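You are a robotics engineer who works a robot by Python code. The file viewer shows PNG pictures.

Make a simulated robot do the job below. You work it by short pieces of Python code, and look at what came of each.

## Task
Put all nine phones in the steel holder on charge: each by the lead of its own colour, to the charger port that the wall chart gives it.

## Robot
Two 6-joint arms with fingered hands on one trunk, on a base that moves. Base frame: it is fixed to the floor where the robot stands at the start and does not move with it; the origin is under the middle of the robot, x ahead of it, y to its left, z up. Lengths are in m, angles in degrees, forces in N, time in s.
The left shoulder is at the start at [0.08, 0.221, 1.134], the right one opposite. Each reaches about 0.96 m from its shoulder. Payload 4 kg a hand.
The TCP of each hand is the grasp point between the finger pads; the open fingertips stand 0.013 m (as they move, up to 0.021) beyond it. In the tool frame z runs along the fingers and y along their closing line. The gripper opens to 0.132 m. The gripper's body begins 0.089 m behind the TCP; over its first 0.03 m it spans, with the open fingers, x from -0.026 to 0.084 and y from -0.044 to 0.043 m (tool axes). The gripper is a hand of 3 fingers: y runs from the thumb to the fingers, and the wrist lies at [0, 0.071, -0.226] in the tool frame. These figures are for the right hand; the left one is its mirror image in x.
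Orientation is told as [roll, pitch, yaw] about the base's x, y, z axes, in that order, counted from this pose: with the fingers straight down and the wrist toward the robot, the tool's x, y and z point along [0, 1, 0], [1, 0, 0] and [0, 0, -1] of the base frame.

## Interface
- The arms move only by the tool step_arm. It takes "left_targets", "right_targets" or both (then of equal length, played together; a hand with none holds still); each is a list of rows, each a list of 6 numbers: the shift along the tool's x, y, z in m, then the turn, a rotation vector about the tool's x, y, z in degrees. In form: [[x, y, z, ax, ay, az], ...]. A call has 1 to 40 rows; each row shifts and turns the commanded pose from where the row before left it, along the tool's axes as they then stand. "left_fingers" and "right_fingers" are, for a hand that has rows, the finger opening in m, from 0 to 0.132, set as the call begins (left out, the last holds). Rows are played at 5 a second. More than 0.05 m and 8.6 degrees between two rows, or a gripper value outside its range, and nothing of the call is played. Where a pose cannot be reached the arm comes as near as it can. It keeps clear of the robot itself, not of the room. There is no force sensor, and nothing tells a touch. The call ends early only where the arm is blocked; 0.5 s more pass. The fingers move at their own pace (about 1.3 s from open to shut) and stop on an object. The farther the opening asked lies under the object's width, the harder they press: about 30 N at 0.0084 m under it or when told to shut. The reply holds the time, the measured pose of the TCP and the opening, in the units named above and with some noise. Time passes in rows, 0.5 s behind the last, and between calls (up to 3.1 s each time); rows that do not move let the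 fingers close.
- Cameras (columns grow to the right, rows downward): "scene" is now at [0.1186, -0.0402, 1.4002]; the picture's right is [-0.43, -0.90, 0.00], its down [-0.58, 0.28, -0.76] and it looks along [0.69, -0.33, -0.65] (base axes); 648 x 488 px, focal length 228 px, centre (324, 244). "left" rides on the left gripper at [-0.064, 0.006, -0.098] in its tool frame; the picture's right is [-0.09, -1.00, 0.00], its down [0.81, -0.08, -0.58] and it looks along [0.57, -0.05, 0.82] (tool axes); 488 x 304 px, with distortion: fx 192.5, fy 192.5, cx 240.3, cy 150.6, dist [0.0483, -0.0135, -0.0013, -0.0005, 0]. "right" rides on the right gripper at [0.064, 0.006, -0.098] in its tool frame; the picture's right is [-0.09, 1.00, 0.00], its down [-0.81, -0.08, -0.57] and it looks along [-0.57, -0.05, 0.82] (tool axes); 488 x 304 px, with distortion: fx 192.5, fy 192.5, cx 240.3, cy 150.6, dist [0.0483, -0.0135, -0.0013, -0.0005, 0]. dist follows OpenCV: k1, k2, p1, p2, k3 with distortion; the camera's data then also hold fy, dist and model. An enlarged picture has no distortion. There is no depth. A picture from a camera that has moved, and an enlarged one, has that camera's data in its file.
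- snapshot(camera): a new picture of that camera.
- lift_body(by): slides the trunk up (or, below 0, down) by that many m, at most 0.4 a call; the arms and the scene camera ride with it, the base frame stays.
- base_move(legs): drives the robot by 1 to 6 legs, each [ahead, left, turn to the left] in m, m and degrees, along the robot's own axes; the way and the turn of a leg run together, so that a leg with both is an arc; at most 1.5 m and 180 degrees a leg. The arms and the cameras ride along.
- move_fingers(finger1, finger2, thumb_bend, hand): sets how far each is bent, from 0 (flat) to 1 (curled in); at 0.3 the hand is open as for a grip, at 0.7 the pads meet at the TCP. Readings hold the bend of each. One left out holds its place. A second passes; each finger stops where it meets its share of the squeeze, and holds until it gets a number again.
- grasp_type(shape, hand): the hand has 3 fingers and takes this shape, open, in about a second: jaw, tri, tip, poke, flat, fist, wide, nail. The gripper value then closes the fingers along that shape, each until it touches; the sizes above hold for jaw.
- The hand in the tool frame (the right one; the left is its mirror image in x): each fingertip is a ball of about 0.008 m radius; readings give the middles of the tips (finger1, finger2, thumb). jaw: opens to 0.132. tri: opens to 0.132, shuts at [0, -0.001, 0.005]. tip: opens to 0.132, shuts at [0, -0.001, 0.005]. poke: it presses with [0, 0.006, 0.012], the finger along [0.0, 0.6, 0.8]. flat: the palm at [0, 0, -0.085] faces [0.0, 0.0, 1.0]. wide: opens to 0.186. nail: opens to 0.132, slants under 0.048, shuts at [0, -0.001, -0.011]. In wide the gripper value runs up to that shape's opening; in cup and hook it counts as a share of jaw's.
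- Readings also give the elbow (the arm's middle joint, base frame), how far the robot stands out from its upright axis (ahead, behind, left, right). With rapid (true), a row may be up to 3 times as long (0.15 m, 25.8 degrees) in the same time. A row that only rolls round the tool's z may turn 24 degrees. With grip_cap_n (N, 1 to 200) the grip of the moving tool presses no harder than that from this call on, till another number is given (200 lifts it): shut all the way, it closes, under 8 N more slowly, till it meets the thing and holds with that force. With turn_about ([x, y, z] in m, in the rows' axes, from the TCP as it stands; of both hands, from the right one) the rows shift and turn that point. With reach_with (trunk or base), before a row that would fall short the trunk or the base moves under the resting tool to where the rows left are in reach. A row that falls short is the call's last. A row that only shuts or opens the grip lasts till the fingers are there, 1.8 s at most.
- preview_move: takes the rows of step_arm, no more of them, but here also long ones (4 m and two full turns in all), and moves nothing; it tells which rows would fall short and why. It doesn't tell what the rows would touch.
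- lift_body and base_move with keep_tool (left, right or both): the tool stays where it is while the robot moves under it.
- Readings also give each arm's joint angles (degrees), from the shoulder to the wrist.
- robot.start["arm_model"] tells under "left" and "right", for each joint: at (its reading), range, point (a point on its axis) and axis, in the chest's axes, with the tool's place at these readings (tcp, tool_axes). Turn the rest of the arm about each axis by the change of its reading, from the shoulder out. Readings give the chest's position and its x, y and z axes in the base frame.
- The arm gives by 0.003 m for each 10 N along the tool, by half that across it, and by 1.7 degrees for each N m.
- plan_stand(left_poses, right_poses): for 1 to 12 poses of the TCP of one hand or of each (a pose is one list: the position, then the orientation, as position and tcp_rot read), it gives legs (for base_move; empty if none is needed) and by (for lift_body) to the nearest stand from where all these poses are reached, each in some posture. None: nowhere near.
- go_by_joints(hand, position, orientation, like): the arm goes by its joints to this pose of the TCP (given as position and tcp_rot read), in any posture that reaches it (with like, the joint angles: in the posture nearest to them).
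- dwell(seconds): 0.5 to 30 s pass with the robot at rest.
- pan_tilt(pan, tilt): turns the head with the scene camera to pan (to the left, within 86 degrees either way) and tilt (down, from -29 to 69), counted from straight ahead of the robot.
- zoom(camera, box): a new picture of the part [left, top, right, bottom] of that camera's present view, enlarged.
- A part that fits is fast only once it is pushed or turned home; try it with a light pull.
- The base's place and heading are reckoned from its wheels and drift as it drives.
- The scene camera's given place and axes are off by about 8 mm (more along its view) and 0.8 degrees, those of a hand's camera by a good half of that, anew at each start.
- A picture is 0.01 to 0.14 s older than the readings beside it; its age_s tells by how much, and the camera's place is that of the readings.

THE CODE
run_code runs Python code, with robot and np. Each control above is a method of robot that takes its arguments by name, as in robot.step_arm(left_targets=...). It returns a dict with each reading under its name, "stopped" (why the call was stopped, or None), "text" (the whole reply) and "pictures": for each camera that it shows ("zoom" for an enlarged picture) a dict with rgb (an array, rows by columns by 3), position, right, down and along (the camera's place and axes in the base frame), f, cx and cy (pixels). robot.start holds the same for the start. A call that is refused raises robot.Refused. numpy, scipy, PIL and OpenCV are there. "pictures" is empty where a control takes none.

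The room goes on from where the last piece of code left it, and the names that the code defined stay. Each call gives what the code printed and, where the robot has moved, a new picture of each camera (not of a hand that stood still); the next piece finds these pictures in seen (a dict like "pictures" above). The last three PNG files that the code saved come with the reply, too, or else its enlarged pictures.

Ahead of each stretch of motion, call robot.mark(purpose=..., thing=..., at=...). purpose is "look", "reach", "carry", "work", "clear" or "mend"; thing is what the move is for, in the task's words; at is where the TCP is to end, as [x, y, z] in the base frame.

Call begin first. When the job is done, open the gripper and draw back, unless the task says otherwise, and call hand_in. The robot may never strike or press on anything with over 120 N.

Request:
begin()

```text
The code runs in /workdir/runs/start0.
t: 0.0
left_position: [0.7268, 0.2207, 0.6038]
left_tcp_rot: [0.0, -28.6, -0.1]
left_gripper_width: 0.1318
left_shape: jaw
left_bend: [0.3, 0.3, 0.3]
left_fingertips: [[-0.0121, 0.0743, 0.0052], [0.0125, 0.0736, 0.0051], [-0.0002, -0.0755, 0.0035]]
left_joint angles: [0.0, 36.9, 0.0, 56.1, 0.0, -104.3, 0.0]
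left_elbow: [0.3377, 0.2207, 0.8571]
right_position: [0.2353, -0.2452, 1.2619]
right_tcp_rot: [0.0, 0.1, 0.0]
right_gripper_width: 0.132
right_shape: jaw
right_bend: [0.3, 0.3, 0.3]
right_fingertips: [[0.0115, 0.074, 0.005], [-0.012, 0.0736, 0.0046], [0.0, -0.0746, 0.0039]]
right_joint angles: [6.1, 91.3, 0.0, 120.9, 4.1, 108.0, -3.4]
right_elbow: [0.4536, -0.2615, 1.1804]
trunk travel left (down, up): [-0.387, 0.453]
robot x, y, heading: [-0.0014, 0.0002, -0.3]
stands out: [0.807, 0.29, 0.292, 0.315]
chest position: [0.0041, -0.0003, 1.1349]
chest axes: [[1.0, 0.0, -0.0033], [0.0, 1.0, 0.0002], [0.0033, -0.0002, 1.0]]
head pan, tilt: [-25.5, 40.1]
at 0 s; pictures: scene, right, left
```

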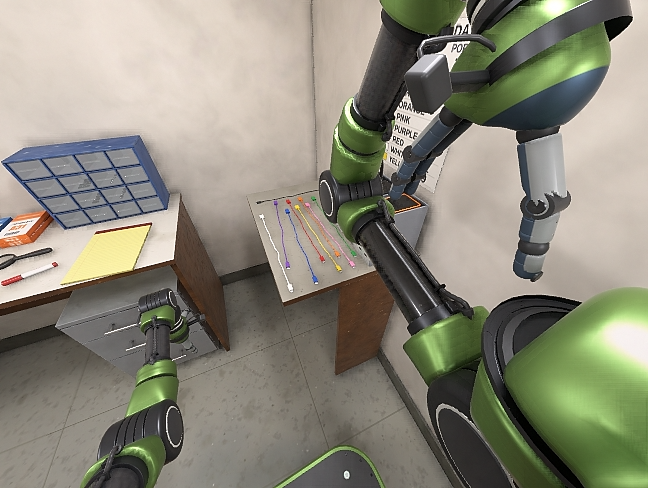

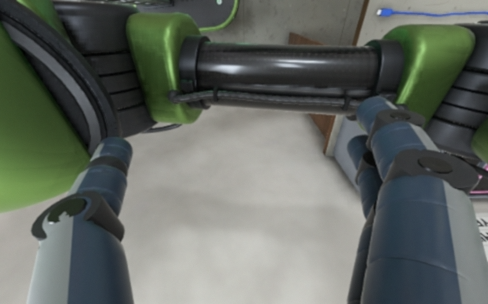

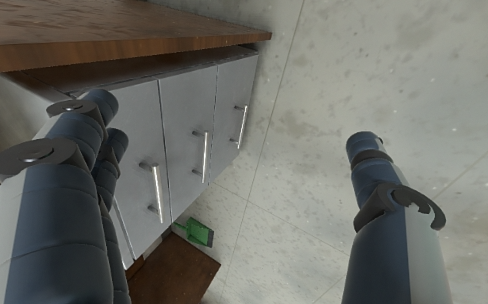

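```python
import json
print(robot.start.keys())
print(robot.start['arm_model'])
from PIL import Image
def save(p,name,scale=1):
    im=Image.fromarray(np.asarray(p['rgb']).astype('uint8'))
    if scale!=1: im=im.resize((int(im.width*scale),int(im.height*scale)),Image.LANCZOS)
    im.save(name)
r=robot.zoom(camera='scene',box=[230,160,440,320])
print(r['text'])
p=r['pictures']['zoom']; print({k:v for k,v in p.items() if k!='rgb'},p['rgb'].shape)
save(p,'a.png')
r=robot.zoom(camera='scene',box=[340,0,540,200])
save(r['pictures']['zoom'],'b.png')
```

```text
dict_keys(['stopped', 'text', 't', 'left_position', 'left_tcp_rot', 'left_gripper_width', 'left_shape', 'left_bend', 'left_fingertips', 'left_joint angles', 'left_elbow', 'right_position', 'right_tcp_rot', 'right_gripper_width', 'right_shape', 'right_bend', 'right_fingertips', 'right_joint angles', 'right_elbow', 'trunk travel left (down, up)', 'robot x, y, heading', 'stands out', 'chest position', 'chest axes', 'head pan, tilt', 'pictures', 'arm_model'])
{'left': {'at': [0.0, 36.95, 0.0, 56.13, 0.0, -104.31, 0.01], 'range': [[-107.0, 107.0], [-66.0, 124.0], [0.0, 0.0], [2.0, 147.0], [-164.0, 164.0], [-115.0, 115.0], [-172.0, 172.0]], 'point': [[0.0759, 0.221, 0.104], [0.0763, 0.221, 0.0004], [0.1442, 0.221, -0.0893], [0.3329, 0.221, -0.2757], [0.4443, 0.221, -0.3073], [0.6765, 0.221, -0.2941], [0.6631, 0.221, -0.3628]], 'axis': [[-0.0033, 0.0002, 1.0], [0.0, -1.0, 0.0002], [0.0, 0.0, 0.0], [0.0, -1.0, 0.0002], [-0.9984, 0.0, -0.057], [0.0, -1.0, 0.0002], [0.1915, 0.0002, 0.9815]], 'slides': [False, False, False, False, False, False, False], 'tcp': [0.7239, 0.2209, -0.5257], 'tool_axes': [[-0.0001, 1.0, -0.0001], [0.8749, 0.0002, 0.4842], [0.4842, -0.0001, -0.8749]]}, 'right': {'at': [6.11, 91.3, 0.0, 120.93, 4.11, 108.01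, -3.41], 'range': [[-107.0, 107.0], [-66.0, 124.0], [0.0, 0.0], [2.0, 147.0], [-164.0, 164.0], [-115.0, 115.0], [-172.0, 172.0]], 'point': [[0.0759, -0.2206, 0.104], [0.0763, -0.2207, 0.0004], [0.1881, -0.2326, 0.0033], [0.448, -0.2604, 0.0481], [0.4215, -0.2576, 0.1608], [0.2975, -0.2444, 0.3572], [0.2528, -0.2444, 0.3033]], 'axis': [[0.0033, -0.0002, -1.0], [-0.1064, -0.9943, -0.0002], [0.0, 0.0, 0.0], [-0.1064, -0.9943, -0.0002], [-0.5331, 0.0569, 0.8441], [-0.0459, -0.9982, 0.0382], [-0.6385, -0.0001, -0.7696]], 'slides': [False, False, False, False, False, False, False], 'tcp': [0.2281, -0.2444, 0.1312], 'tool_axes': [[0.0001, 1.0, -0.0002], [1.0, -0.0001, 0.0055], [0.0055, -0.0002, -1.0]]}}
3.05 times; it has an f, cx and cy of its own
{'position': array([ 0.1186, -0.0402,  1.4002]), 'right': array([-0.4303, -0.9027,  0.0013]), 'down': array([-0.5839,  0.2773, -0.763 ]), 'along': array([ 0.6883, -0.3291, -0.6464]), 'f': 696.3, 'cx': 290.4, 'cy': 256.2, 'age_s': 0.022} (488, 648, 3)
at 0 s; pictures: a.png, b.png
```

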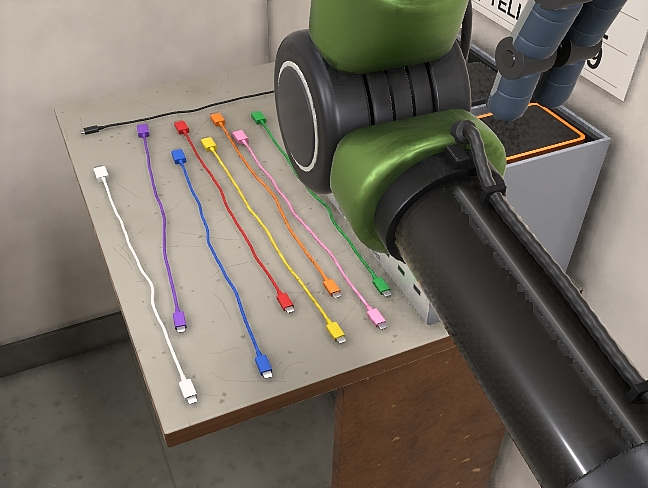

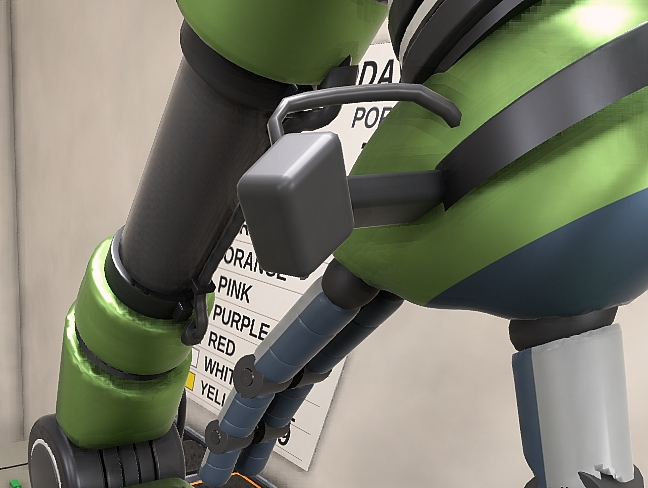

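```python
def ray(p,u,v):
    d=np.array(p['along'])+np.array(p['right'])*(u-p['cx'])/p['f']+np.array(p['down'])*(v-p['cy'])/p['f']
    return np.array(p['position']),d/np.linalg.norm(d)
def onz(p,u,v,z):
    o,d=ray(p,u,v); return o+d*(z-o[2])/d[2]
S0=robot.start['pictures']['scene']
print({k:v for k,v in S0.items() if k!='rgb'})
for nm,uv in dict(legfoot=(335,375),legfoot2=(378,356),skirt1=(222,285),skirt2=(270,270),skirtR=(380,358),skirtR2=(460,486),deskfoot=(229,349),cab=(127,385)).items():
    print(nm,onz(S0,*uv,0).round(3))
for z in (0.7,0.75,0.8,0.85,0.9):
    print(z,[onz(S0,*uv,z).round(3)[:2] for uv in [(283,304),(247,194),(377,270),(338,287),(181,193),(174,259)]])
r=robot.zoom(camera='scene',box=[260,240,460,400]);save(r['pictures']['zoom'],'a.png')
print(robot.start['pictures']['right'].keys())
```

```text
{'position': array([ 0.1186, -0.0402,  1.4002]), 'right': array([-0.4303, -0.9027,  0.0013]), 'down': array([-0.5839,  0.2773, -0.763 ]), 'along': array([ 0.6883, -0.3291, -0.6464]), 'f': 228.3, 'cx': 324.0, 'cy': 244.0, 'age_s': 0.022}
legfoot [ 0.548 -0.316  0.   ]
legfoot2 [ 0.53  -0.598  0.   ]
skirt1 [1.504 0.181 0.   ]
skirt2 [ 1.5   -0.201  0.   ]
skirtR [ 0.516 -0.602  0.   ]
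skirtR2 [-0.061 -0.592  0.   ]
deskfoot [0.959 0.204 0.   ]
cab [0.993 0.737 0.   ]
0.7 [array([ 0.625, -0.118]), array([ 1.522, -0.165]), array([ 0.617, -0.525]), array([ 0.608, -0.335]), array([1.717, 0.216]), array([1.055, 0.243])]
0.75 [array([ 0.588, -0.112]), array([ 1.421, -0.156]), array([ 0.582, -0.49 ]), array([ 0.573, -0.314]), array([1.603, 0.198]), array([0.988, 0.223])]
0.8 [array([ 0.552, -0.107]), array([ 1.321, -0.147]), array([ 0.546, -0.455]), array([ 0.538, -0.293]), array([1.489, 0.179]), array([0.921, 0.203])]
0.85 [array([ 0.516, -0.101]), array([ 1.221, -0.138]), array([ 0.51 , -0.421]), array([ 0.503, -0.272]), array([1.374, 0.161]), array([0.854, 0.182])]
0.9 [array([ 0.48 , -0.096]), array([ 1.121, -0.129]), array([ 0.475, -0.386]), array([ 0.468, -0.251]), array([1.26 , 0.143]), array([0.788, 0.162])]
dict_keys(['position', 'right', 'down', 'along', 'f', 'cx', 'cy', 'fy', 'dist', 'model', 'age_s', 'rgb'])
at 0 s; pictures: a.png
```

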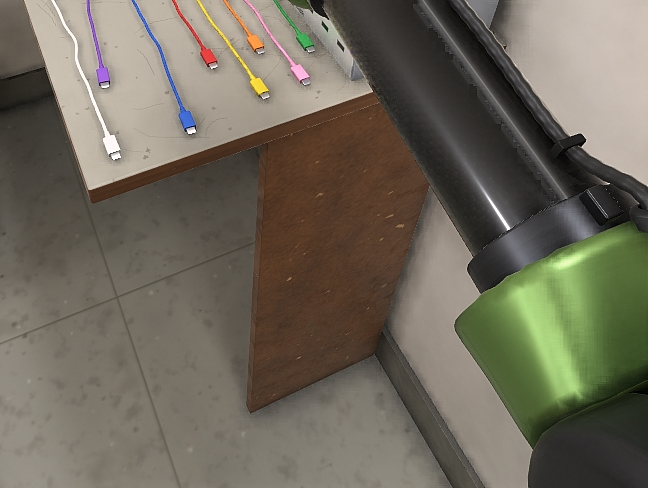

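```python
robot.mark(purpose='look',thing='room round the table with the phones',at=[0.7268,0.2207,0.6038])
r=robot.pan_tilt(pan=25,tilt=45)
print(r['text'])
S1=r['pictures']['scene']
print({k:v for k,v in S1.items() if k!='rgb'})
```

```text
t: 1.6
left_position: [0.7267, 0.2207, 0.6038]
left_tcp_rot: [0.0, -28.5, 0.1]
left_gripper_width: 0.1318
left_shape: jaw
left_bend: [0.3, 0.3, 0.3]
left_fingertips: [[-0.0121, 0.0743, 0.0052], [0.0125, 0.0736, 0.0051], [-0.0002, -0.0755, 0.0035]]
left_joint angles: [0.0, 37.0, 0.0, 56.1, 0.0, -104.4, 0.0]
left_elbow: [0.3377, 0.2207, 0.8571]
right_position: [0.2352, -0.245, 1.262]
right_tcp_rot: [0.0, 0.1, 0.0]
right_gripper_width: 0.132
right_shape: jaw
right_bend: [0.3, 0.3, 0.3]
right_fingertips: [[0.0115, 0.074, 0.005], [-0.012, 0.0736, 0.0046], [0.0, -0.0746, 0.0039]]
right_joint angles: [6.1, 91.3, 0.0, 120.9, 4.1, 108.0, -3.4]
right_elbow: [0.4517, -0.261, 1.1831]
trunk travel left (down, up): [-0.387, 0.453]
robot x, y, heading: [-0.0014, 0.0002, -0.3]
stands out: [0.807, 0.29, 0.292, 0.315]
chest position: [0.0041, -0.0002, 1.1349]
chest axes: [[1.0, 0.0, -0.0033], [0.0, 1.0, 0.0001], [0.0033, -0.0001, 1.0]]
head pan, tilt: [25.0, 45.1]
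Traceback (most recent call last):
  File "code3", line 4, in <module>
    S1=r['pictures']['scene']
       ~~~~~~~~~~~~~^^^^^^^^^
KeyError: 'scene'
at 2 s; pictures: scene
```

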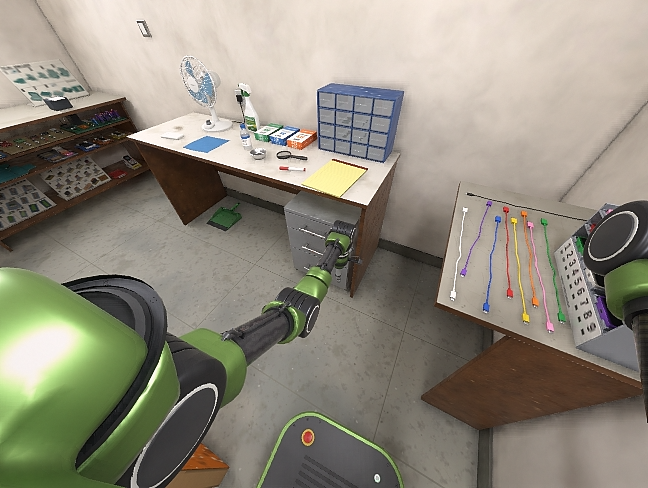

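```python
S1=seen['scene']
print({k:v for k,v in S1.items() if k!='rgb'})
r=robot.zoom(camera='scene',box=[520,190,648,370]);Z1=r['pictures']['zoom'];save(Z1,'a.png',1.5)
r=robot.zoom(camera='scene',box=[140,400,280,488]);save(r['pictures']['zoom'],'b.png')
r=robot.zoom(camera='scene',box=[420,170,600,350]);Z2=r['pictures']['zoom'];save(Z2,'c.png',1.5)
def tri(obs):
    A=np.zeros((3,3));b=np.zeros(3)
    for p,u,v in obs:
        o,d=ray(p,u,v);M=np.eye(3)-np.outer(d,d);A+=M;b+=M@o
    return np.linalg.solve(A,b)
print(tri([(S0,283,304),(S1,436,303)]),tri([(S0,247,194),(S1,459,182)]))
print(onz(S1,421,398,0),onz(S1,352,296,0),onz(S1,228,468,0.3),onz(S1,220,485,0))
```

```text
{'position': array([0.115 , 0.0373, 1.3923]), 'right': array([ 0.4228, -0.9062, -0.0015]), 'down': array([-0.644 , -0.2993, -0.704 ]), 'along': array([ 0.6376,  0.2986, -0.7102]), 'f': 228.3, 'cx': 324.0, 'cy': 244.0, 'age_s': 0.043}
[ 0.53167326 -0.10209734  0.83641349] [ 1.43593626 -0.15692306  0.74437325]
[ 0.56452531 -0.30125048  0.        ] [ 9.82887185e-01  2.28039032e-01 -2.22044605e-16] [-0.01921202  0.3383913   0.3       ] [-0.11006713  0.41632461  0.        ]
at 2 s; pictures: a.png, b.png, c.png
```

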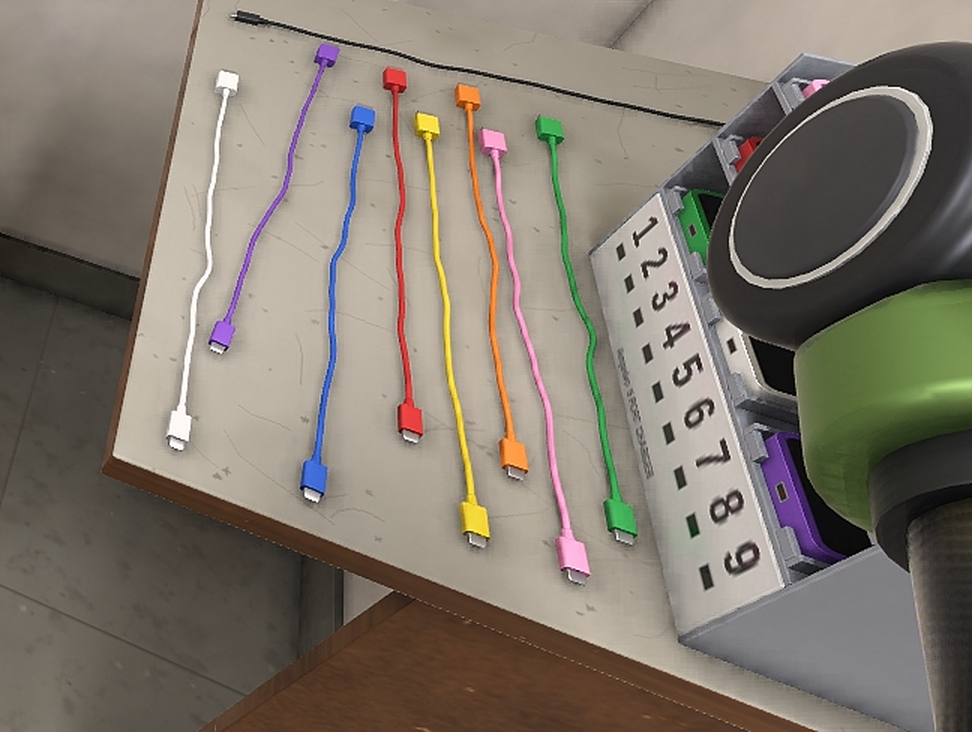

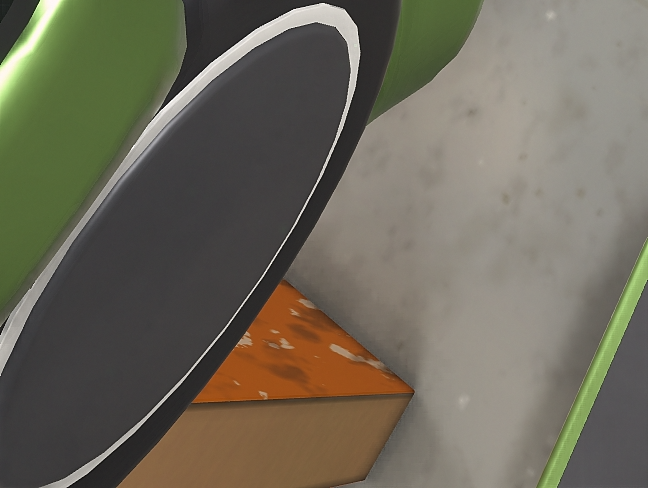

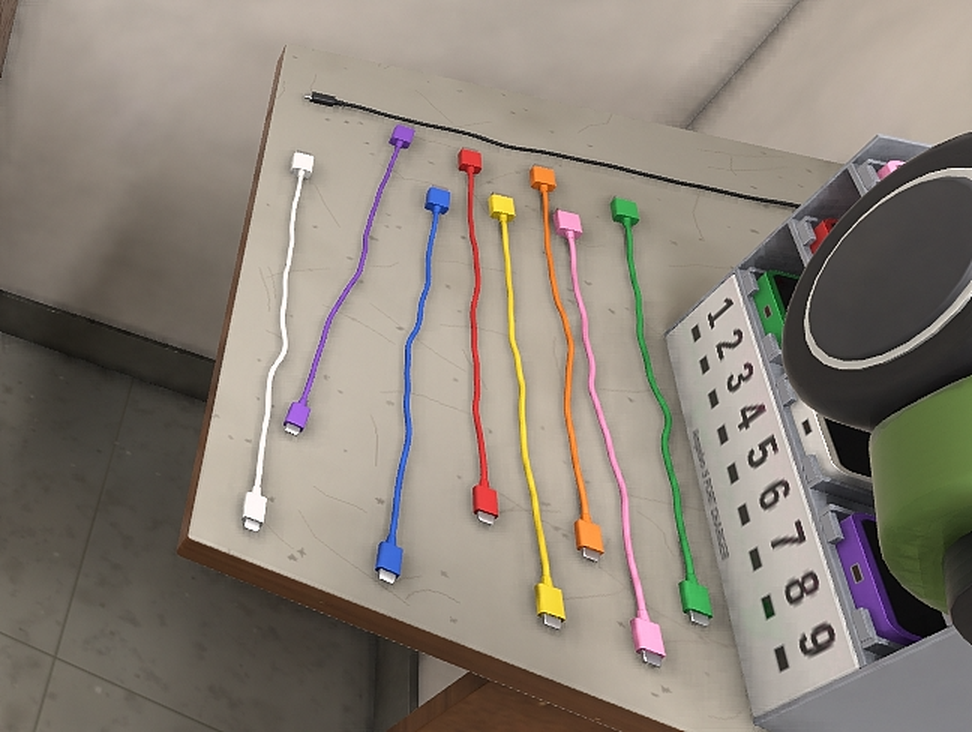

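```python
from scipy.spatial.transform import Rotation as Rot
from scipy.optimize import least_squares
import cv2
R0=np.array([[0,1,0],[1,0,0],[0,0,-1.]]).T
def rpy2R(rpy): return Rot.from_euler('xyz',rpy,degrees=True).as_matrix()@R0
def R2rpy(R): return Rot.from_matrix(R@R0.T).as_euler('xyz',degrees=True)
AM=robot.start['arm_model']
def fk(h,q,full=False):
    m=AM[h];R=np.eye(3);t=np.zeros(3);pts=[]
    for i in range(7):
        a=np.array(m['axis'][i]);p=np.array(m['point'][i])
        pts.append(R@p+t)
        if np.linalg.norm(a)<0.5: continue
        Ri=Rot.from_rotvec(a/np.linalg.norm(a)*np.radians(q[i]-m['at'][i])).as_matrix()
        t=R@(p-Ri@p)+t;R=R@Ri
    P=R@np.array(m['tcp'])+t;T=R@np.array(m['tool_axes']).T
    return (P,T,pts) if full else (P,T)
idx=[0,1,3,4,5,6]
def ik(h,P,T,q0):
    m=AM[h];lo=np.array(m['range'])[idx,0];hi=np.array(m['range'])[idx,1]
    def f(x):
        q=np.zeros(7);q[idx]=x;p,t=fk(h,q)
        return np.r_[(p-P)*1000,np.degrees(Rot.from_matrix(t@T.T).as_rotvec())*3]
    s=least_squares(f,np.clip(np.array(q0,float)[idx],lo+1e-3,hi-1e-3),bounds=(lo,hi),max_nfev=60)
    q=np.zeros(7);q[idx]=s.x
    return q,np.linalg.norm(s.fun)
for h in('left','right'):
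    P,T,pts=fk(h,AM[h]['at'],True);print(P,R2rpy(T),rpy2R(robot.start[h+'_tcp_rot']).round(3))
# layout guesses
for z in(0.80,0.83):
  print('z',z)
  for nm,uv in dict(tc=(186,538),tf=(286,46),holdR=(753,727),holdL=(668,337),wA=(301,163),wC=(254,508),gA=(625,210),gC=(695,600),pA=(402,136),blk=(320,98),blk2=(797,206)).items():
    print(nm,onz(Z2,uv[0]/1.5,uv[1]/1.5,z).round(3))
for z in(0.2,0.3):
  print([onz(S1,*uv,z).round(2)[:2] for uv in[(258,487),(285,425),(310,412),(380,445),(402,487)]])
for z in(0.72,0.76):print([onz(S1,*uv,z).round(2)[:2] for uv in[(368,203),(400,151),(128,137)]])
```

```text
[ 0.7239  0.2209 -0.5257] [-9.31022395e-03 -2.89616621e+01  1.09990472e-02] [[ 0.002  0.878  0.479]
 [ 1.    -0.002 -0.001]
 [ 0.     0.479 -0.878]]
[ 0.2281 -0.2444  0.1312] [-0.0114434  -0.31512417 -0.00569807] [[ 0.     1.    -0.002]
 [ 1.     0.     0.   ]
 [ 0.    -0.002 -1.   ]]
z 0.8
tc [ 0.568 -0.111  0.8  ]
tf [ 1.336 -0.148  0.8  ]
holdR [ 0.577 -0.442  0.8  ]
holdL [ 0.948 -0.467  0.8  ]
wA [ 1.085 -0.172  0.8  ]
wC [ 0.615 -0.154  0.8  ]
gA [ 1.136 -0.466  0.8  ]
gC [ 0.664 -0.43   0.8  ]
pA [ 1.184 -0.27   0.8  ]
blk [ 1.228 -0.188  0.8  ]
blk2 [ 1.216 -0.622  0.8  ]
z 0.83
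tc [ 0.545 -0.104  0.83 ]
tf [ 1.274 -0.139  0.83 ]
holdR [ 0.554 -0.418  0.83 ]
holdL [ 0.906 -0.441  0.83 ]
wA [ 1.036 -0.162  0.83 ]
wC [ 0.59  -0.144  0.83 ]
gA [ 1.085 -0.44   0.83 ]
gC [ 0.636 -0.406  0.83 ]
pA [ 1.13  -0.255  0.83 ]
blk [ 1.172 -0.177  0.83 ]
blk2 [ 1.16  -0.589  0.83 ]
[array([-0.02,  0.24]), array([0.17, 0.24]), array([0.25, 0.17]), array([ 0.27, -0.13]), array([ 0.19, -0.23])]
[array([-0.01,  0.22]), array([0.16, 0.22]), array([0.24, 0.16]), array([ 0.26, -0.12]), array([ 0.19, -0.21])]
[array([1.08, 0.24]), array([1.77, 0.23]), array([1.14, 2.2 ])]
[array([1.02, 0.23]), array([1.67, 0.21]), array([1.08, 2.07])]
at 2 s; pictures: none, as the robot has not moved
```

```python
def Rz(a): return Rot.from_euler('z',a,degrees=True).as_matrix()
def toolR(h,dirdeg,tilt,cam='behind',pitch=0):
    # plug direction heading dirdeg (pitch down positive); fingers lean toward the plug's direction by tilt
    c,s=np.cos(np.radians(dirdeg)),np.sin(np.radians(dirdeg))
    d=np.array([c,s,0]);dn=np.array([0,0,-1.])
    t=np.radians(tilt-pitch)
    z=dn*np.cos(t)+d*np.sin(t); f=d*np.cos(t)-dn*np.sin(t)
    sg=(1 if h=='left' else -1)*(1 if cam=='behind' else -1)
    x=sg*f;y=np.cross(z,x)
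    return np.array([x,y,z]).T
def allik(h,P,T):
    sols=[]
    for q5 in(-120,-40,40,120):
      for q6 in(-70,70):
        for q7 in(-100,0,100):
          q,e=ik(h,P,T,[0,70,0,80,q5,q6,q7])
          if e<1 and not any(np.abs(q-s).max()<2 for s in sols): sols.append(q)
    return sols
def w2c(P,T,st,chestz):
    R=Rz(st[2]);return R.T@(np.array(P)-np.array([st[0],st[1],chestz]))-np.array([0.004,0,0]),R.T@T
np.set_printoptions(suppress=True,linewidth=170,precision=4)
st=(0.63,0.14,-90);cz=1.3
tasks={'left':[((1.04,-0.16,0.835),0),((1.09,-0.44,0.835),0),((0.88,-0.40,0.86),-90),((0.58,-0.40,0.86),-90)],
'right':[((0.6,-0.15,0.835),180),((0.64,-0.4,0.835),180),((0.86,-0.5,1.05),-90),((0.6,-0.41,0.92),-90)]}
import time
for h in tasks:
  for cam in('behind','front'):
    print(h,cam)
    for P,d in tasks[h]:
        s=allik(h,*w2c(P,toolR(h,d,30,cam),st,cz))
        print('  ',P,d,[list(np.round(q[idx]).astype(int).tolist()) for q in s])
```

```text
left behind
   (1.04, -0.16, 0.835) 0 []
   (1.09, -0.44, 0.835) 0 []
   (0.88, -0.4, 0.86) -90 [[-7, -1, 120, -43, -93, -85], [-7, -1, 120, 137, 93, 95]]
   (0.58, -0.4, 0.86) -90 [[-45, 19, 94, -53, -115, -57], [-45, 19, 94, 127, 115, 123]]
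left front
   (1.04, -0.16, 0.835) 0 [[27, -33, 140, -3, -59, 142]]
   (1.09, -0.44, 0.835) 0 [[16, 12, 99, -12, -64, 153]]
   (0.88, -0.4, 0.86) -90 [[16, 0, 118, -133, 99, -101], [16, 0, 118, 47, -99, 79]]
   (0.58, -0.4, 0.86) -90 [[-30, 6, 111, 22, -74, 111], [-30, 6, 111, -158, 74, -69]]
right behind
   (0.6, -0.15, 0.835) 180 []
   (0.64, -0.4, 0.835) 180 []
   (0.86, -0.5, 1.05) -90 []
   (0.6, -0.41, 0.92) -90 []
right front
   (0.6, -0.15, 0.835) 180 [[-66, -5, 119, -52, -110, -147], [-66, -5, 119, 128, 110, 33]]
   (0.64, -0.4, 0.835) 180 [[-42, 23, 84, -45, -88, -156], [-41, 23, 84, 135, 88, 24]]
   (0.86, -0.5, 1.05) -90 [[-40, 45, 83, 14, -81, 123]]
   (0.6, -0.41, 0.92) -90 [[-19, 7, 121, 29, -88, 107], [-19, 7, 121, -151, 88, -73]]
at 2 s; pictures: none, as the robot has not moved
```

```python
def q7(x):
    q=np.zeros(7);q[idx]=x;return q
for x in([15,15,140,0,-100,-45],[20,10,140,0,-100,0],[20,25,135,0,-105,0],[25,25,140,-20,-100,-60],[25,30,140,-30,-100,-85]):
    P,T,pts=fk('left',q7(x),True);print(x,(P+[0.004,0,1.135]).round(3),R2rpy(T).round(0),(pts[3]+[0,0,1.135]).round(2),(pts[5]+[0,0,1.135]).round(2))
```

```text
[15, 15, 140, 0, -100, -45] [0.608 0.296 1.006] [ 84. -54. -97.] [0.21 0.26 0.78] [0.38 0.3  1.08]
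[20, 10, 140, 0, -100, 0] [0.581 0.403 0.981] [-158.  -90.  178.] [0.17 0.26 0.77] [0.36 0.33 1.05]
[20, 25, 135, 0, -105, 0] [0.622 0.418 1.071] [-179.  -85. -161.] [0.26 0.29 0.81] [0.4  0.34 1.12]
[25, 25, 140, -20, -100, -60] [0.576 0.455 1.079] [ 85. -34. -77.] [0.25 0.3  0.81] [0.36 0.36 1.13]
[25, 30, 140, -30, -100, -85] [0.558 0.477 1.091] [ 76. -12. -72.] [0.28 0.31 0.83] [0.36 0.36 1.16]
at 2 s; pictures: none, as the robot has not moved
```

```python
for x in([10,-10,125,-20,-80,-60],[10,-15,120,-25,-85,-80],[5,-20,125,-30,-90,-85]):
    P,T,pts=fk('left',q7(x),True);print(x,(P+[0.004,0,1.415]).round(3),R2rpy(T).round(0),(pts[3]+[0,0,1.415]).round(2),(pts[5]+[0,0,1.415]).round(2))
T=toolR('left',-20,20);Pw=np.array([0.46,0.30,1.06])
s=allik('left',Pw-[0.004,0,1.415],T);print(s,R2rpy(T))
```

```text
[10, -10, 125, -20, -80, -60] [0.542 0.299 0.985] [ 48. -30. -76.] [0.05 0.22 1.04] [0.37 0.27 1.15]
[10, -15, 120, -25, -85, -80] [0.448 0.296 0.88 ] [ 25. -16. -80.] [0.02 0.21 1.04] [0.35 0.27 1.1 ]
[5, -20, 125, -30, -90, -85] [0.394 0.279 0.879] [ 18. -11. -84.] [-0.01  0.21  1.05] [0.32 0.24 1.1 ]
[array([   7.8305,   -1.1067,    0.    ,  139.6915,  -27.0636, -100.994 , -124.9378]), array([  7.846 ,  -1.1033,   0.    , 139.6758, 152.948 , 100.9739,  55.06  ])] [  20.    0. -110.]
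at 2 s; pictures: none, as the robot has not moved
```

```python
robot.mark(purpose='reach',thing='stand in front of the steel holder',at=[0.46,0.30,1.06])
r=robot.lift_body(by=0.28);print(r['stopped'],r['left_position'],r['chest position'])
r=robot.go_by_joints(hand='left',position=[0.46,0.30,1.06],orientation=[20,0,-110],like=[7.8,-1.1,0,139.7,-27,-101,-125])
print(r['text'])
```

```text
None [0.7284, 0.2198, 0.8844] [0.0048, -0.0003, 1.4112]
t: 9.4
left_position: [0.4593, 0.2992, 1.0601]
left_tcp_rot: [20.1, 0.3, -110.1]
left_gripper_width: 0.1318
left_shape: jaw
left_bend: [0.3, 0.3, 0.3]
left_fingertips: [[-0.0121, 0.0743, 0.0052], [0.0125, 0.0736, 0.0051], [-0.0002, -0.0755, 0.0035]]
left_joint angles: [7.9, -0.8, 0.0, 140.5, -27.1, -101.5, -125.4]
left_elbow: [0.112, 0.2239, 1.034]
right_position: [0.2369, -0.2455, 1.5433]
right_tcp_rot: [0.0, 0.1, 0.0]
right_gripper_width: 0.132
right_shape: jaw
right_bend: [0.3, 0.3, 0.3]
right_fingertips: [[0.0115, 0.074, 0.005], [-0.012, 0.0736, 0.0046], [0.0, -0.0746, 0.0039]]
right_joint angles: [6.1, 91.5, 0.0, 120.4, 4.1, 108.2, -3.4]
right_elbow: [0.4507, -0.2592, 1.4589]
trunk travel left (down, up): [-0.667, 0.173]
robot x, y, heading: [-0.0014, 0.0002, -0.3]
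stands out: [0.529, 0.29, 0.383, 0.315]
chest position: [0.0034, -0.0001, 1.4111]
chest axes: [[1.0, 0.0, -0.0023], [0.0, 1.0, 0.0], [0.0023, 0.0, 1.0]]
head pan, tilt: [25.0, 45.1]
at 9 s; pictures: scene, right, left
```

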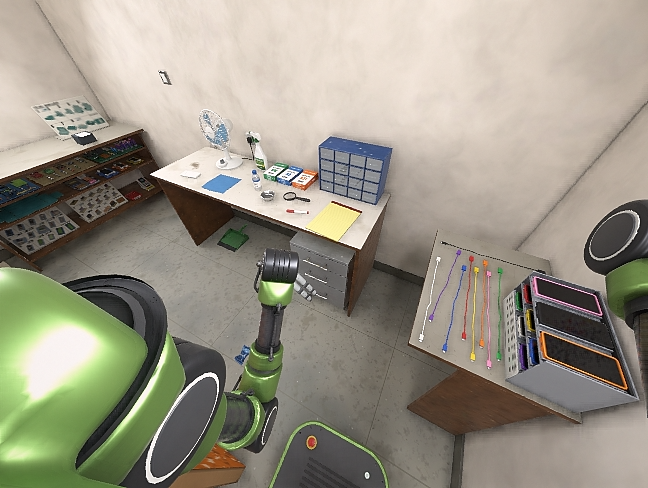

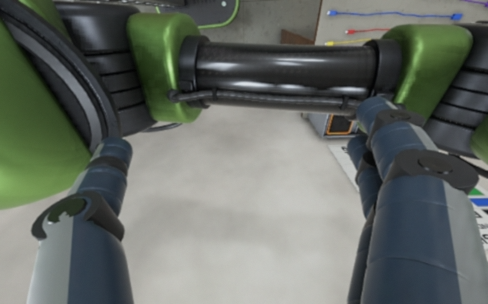

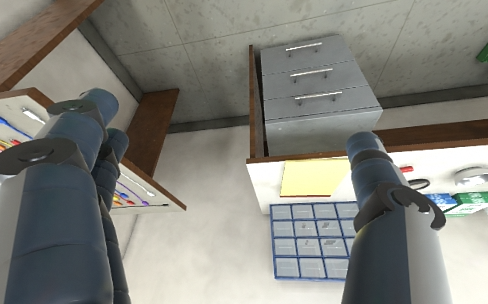

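```python
S2=seen['scene']
r=robot.zoom(camera='scene',box=[400,220,648,430]);Z3=r['pictures']['zoom'];save(Z3,'a.png',2)
print('table near corner',tri([(S1,436,303),(S2,408.5,342)]),'far',tri([(S1,459,182),(S2,437,231)]))
print('desk near corner',tri([(S1,368,203),(S2,361,250)]),'far',tri([(S1,400,151),(S2,391,194)]))
print('desk foot',tri([(S1,352,296),(S2,350,316)]),'panel foot',tri([(S1,421,398),(S2,407,406)]))
print('crate',tri([(S1,228,468),(S2,245,468)]))
r=robot.zoom(camera='scene',box=[170,320,330,488]);save(r['pictures']['zoom'],'b.png',1.5)
print(onz(S2,243,355,0))
```

```text
table near corner [ 0.545  -0.102   0.8274] far [ 1.1478 -0.1161  0.8868]
desk near corner [0.8906 0.2009 0.8498] far [1.4457 0.1858 0.8505]
desk foot [0.9556 0.2176 0.0458] panel foot [ 0.6055 -0.3254 -0.1153]
crate [-0.0429  0.394   0.1   ]
[0.3926 0.7909 0.    ]
at 9 s; pictures: a.png, b.png
```

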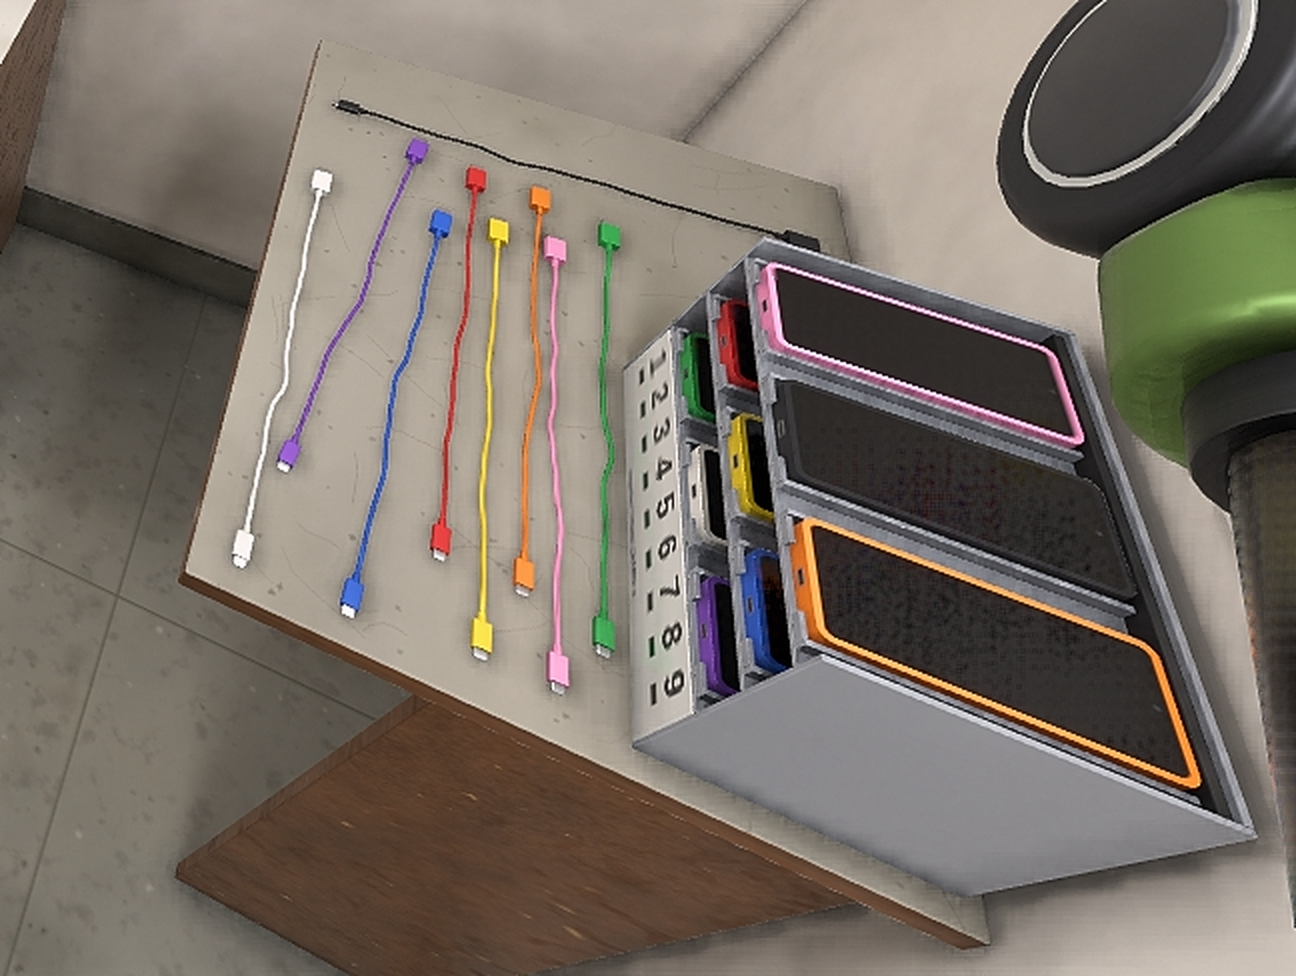

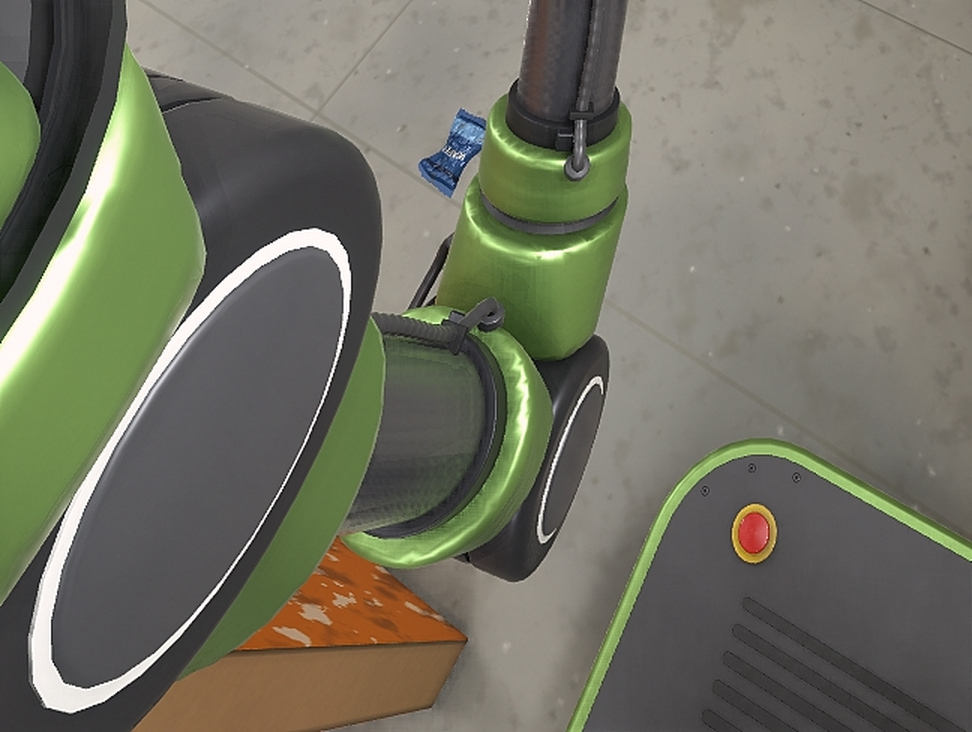

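```python
robot.mark(purpose='reach',thing='stand in front of the steel holder',at=[0.82,-0.20,1.06])
r=robot.base_move(legs=[[0.25,0.06,0],[0.27,0.20,0],[0,0,-90]])
print(r['text'])
```

```text
t: 17.0
left_position: [0.7985, -0.2152, 1.0592]
left_tcp_rot: [19.9, 0.1, 156.7]
left_gripper_width: 0.1318
left_shape: jaw
left_bend: [0.3, 0.3, 0.3]
left_fingertips: [[-0.0121, 0.0743, 0.0052], [0.0125, 0.0736, 0.0051], [-0.0002, -0.0755, 0.0035]]
left_joint angles: [7.8, -0.6, 0.0, 140.4, -27.1, -101.9, -125.5]
left_elbow: [0.744, 0.1342, 1.0353]
right_position: [0.2668, 0.0376, 1.543]
right_tcp_rot: [0.0, 0.1, -93.2]
right_gripper_width: 0.132
right_shape: jaw
right_bend: [0.3, 0.3, 0.3]
right_fingertips: [[0.0115, 0.074, 0.005], [-0.012, 0.0736, 0.0046], [0.0, -0.0746, 0.0039]]
right_joint angles: [6.1, 91.5, 0.0, 120.4, 4.1, 108.2, -3.4]
right_elbow: [0.2407, -0.1744, 1.4597]
trunk travel left (down, up): [-0.664, 0.176]
robot x, y, heading: [0.5274, 0.2611, -93.1]
stands out: [0.529, 0.29, 0.383, 0.315]
chest position: [0.524, 0.2567, 1.4114]
chest axes: [[-0.0541, -0.9985, -0.0022], [0.9985, -0.0541, 0.0003], [-0.0004, -0.0022, 1.0]]
head pan, tilt: [25.0, 45.1]
at 17 s; pictures: scene, right, left
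```

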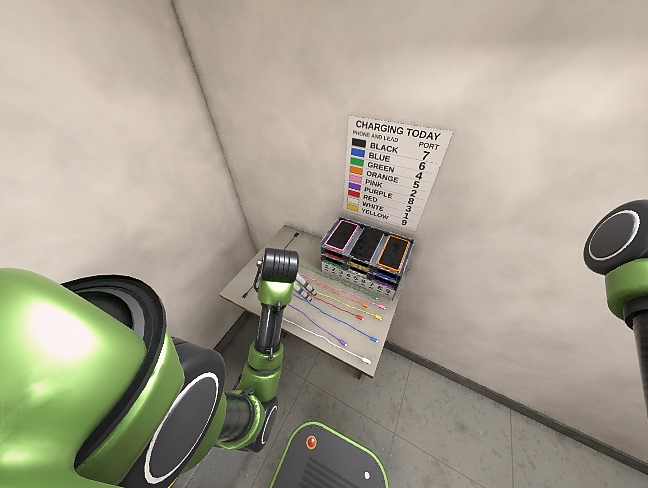

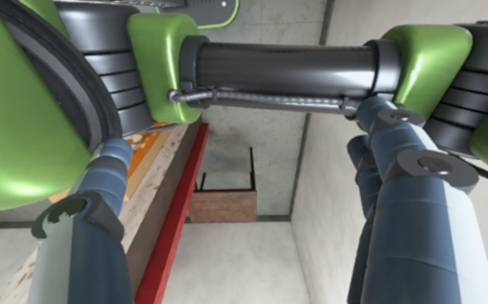

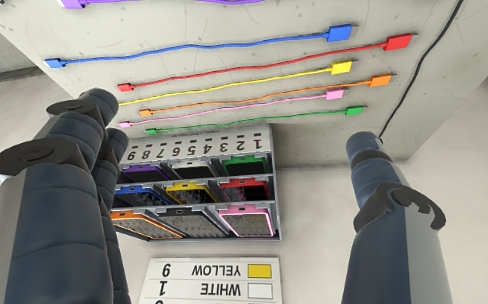

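```python
S3=seen['scene'];L3=seen['left']
r=robot.zoom(camera='scene',box=[325,105,475,235]);save(r['pictures']['zoom'],'a.png',1.3)
r=robot.zoom(camera='scene',box=[305,215,425,305]);Z4=r['pictures']['zoom'];save(Z4,'b.png',2)
r=robot.zoom(camera='left',box=[105,110,295,250]);Z5=r['pictures']['zoom'];Image.fromarray(Z5['rgb'][::-1,::-1]).resize((976*3//2,608*3//2),Image.LANCZOS).save('c.png');print(Z5['rgb'].shape,r['text'],{k:v for k,v in Z5.items() if k!='rgb'})
```

```text
(308, 488, 3) 2.22 times; it has an f, cx and cy of its own {'position': array([ 0.8307, -0.1278,  1.1297]), 'right': array([ 0.9496, -0.3119, -0.031 ]), 'down': array([-0.1555, -0.5545,  0.8175]), 'along': array([-0.2721, -0.7715, -0.575 ]), 'f': 428.1, 'cx': 330.7, 'cy': 89.6, 'age_s': 0.031}
at 17 s; pictures: a.png, b.png, c.png
```

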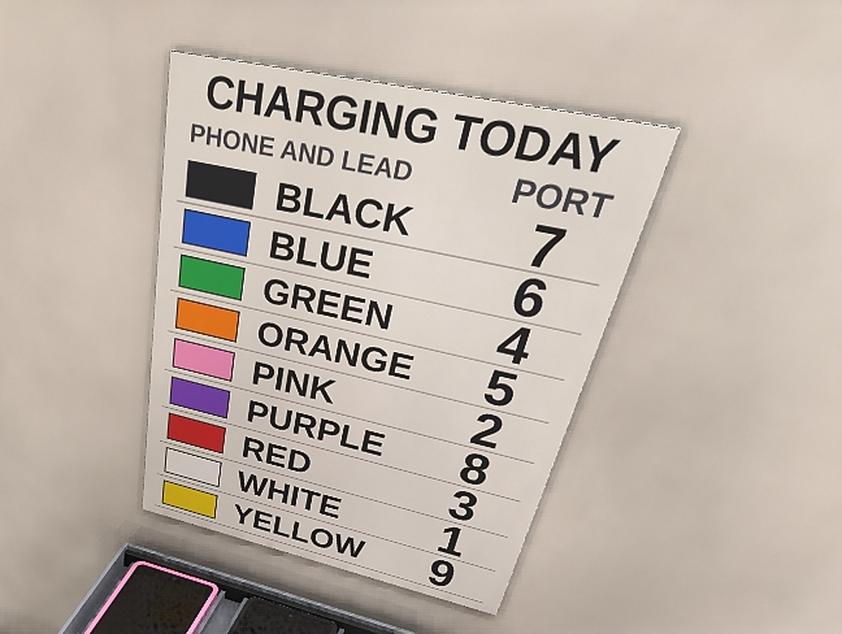

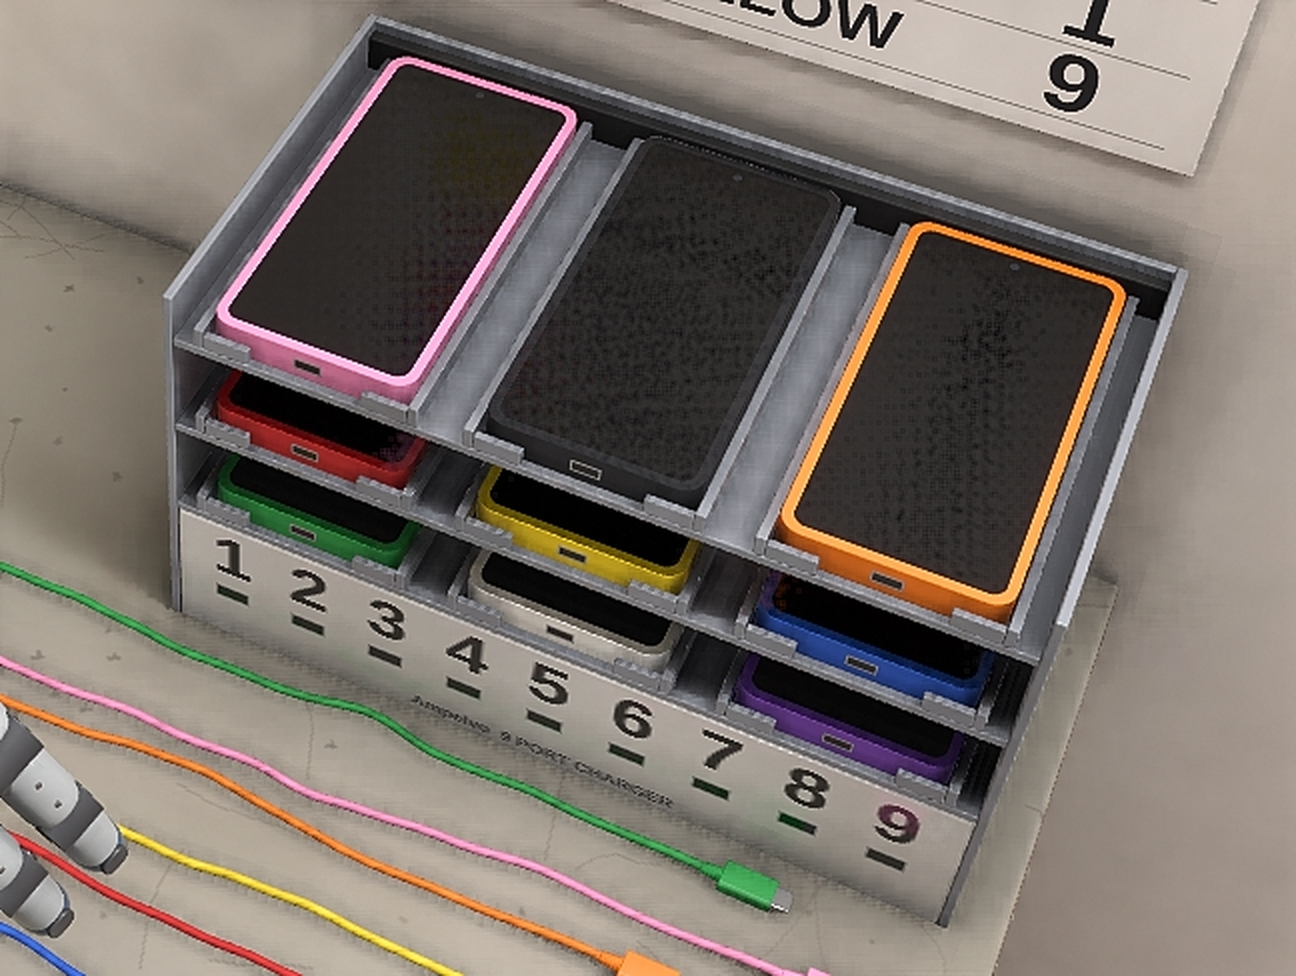

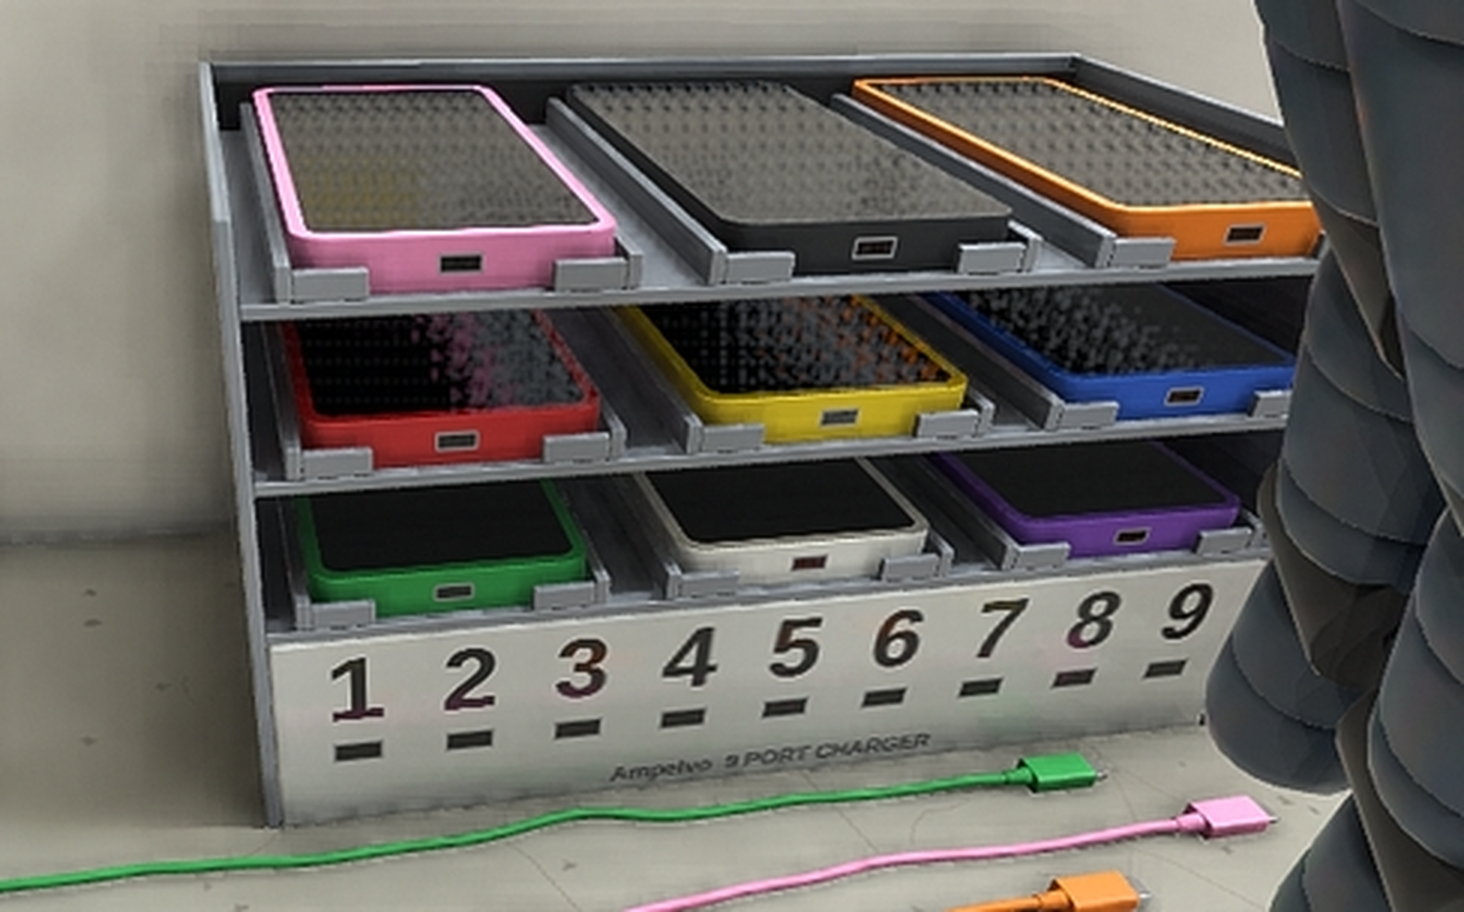

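```python
def zm(cam,box,name=None,scale=2,flip=None):
    p=robot.zoom(camera=cam,box=[float(b) for b in box])['pictures']['zoom']
    if name:
        a=p['rgb']
        if flip: a=a[::-1,::-1]
        im=Image.fromarray(np.ascontiguousarray(a));im.resize((int(im.width*scale),int(im.height*scale)),Image.BICUBIC).save(name)
    return p
Z6=zm('left',[315,15,425,85],'a.png',2.5)
Z7=zm('left',[35,45,155,125],'b.png',2.5)
Z8=zm('scene',[210,215,330,305],'c.png',2)
```

```text
at 17 s; pictures: a.png, b.png, c.png
```

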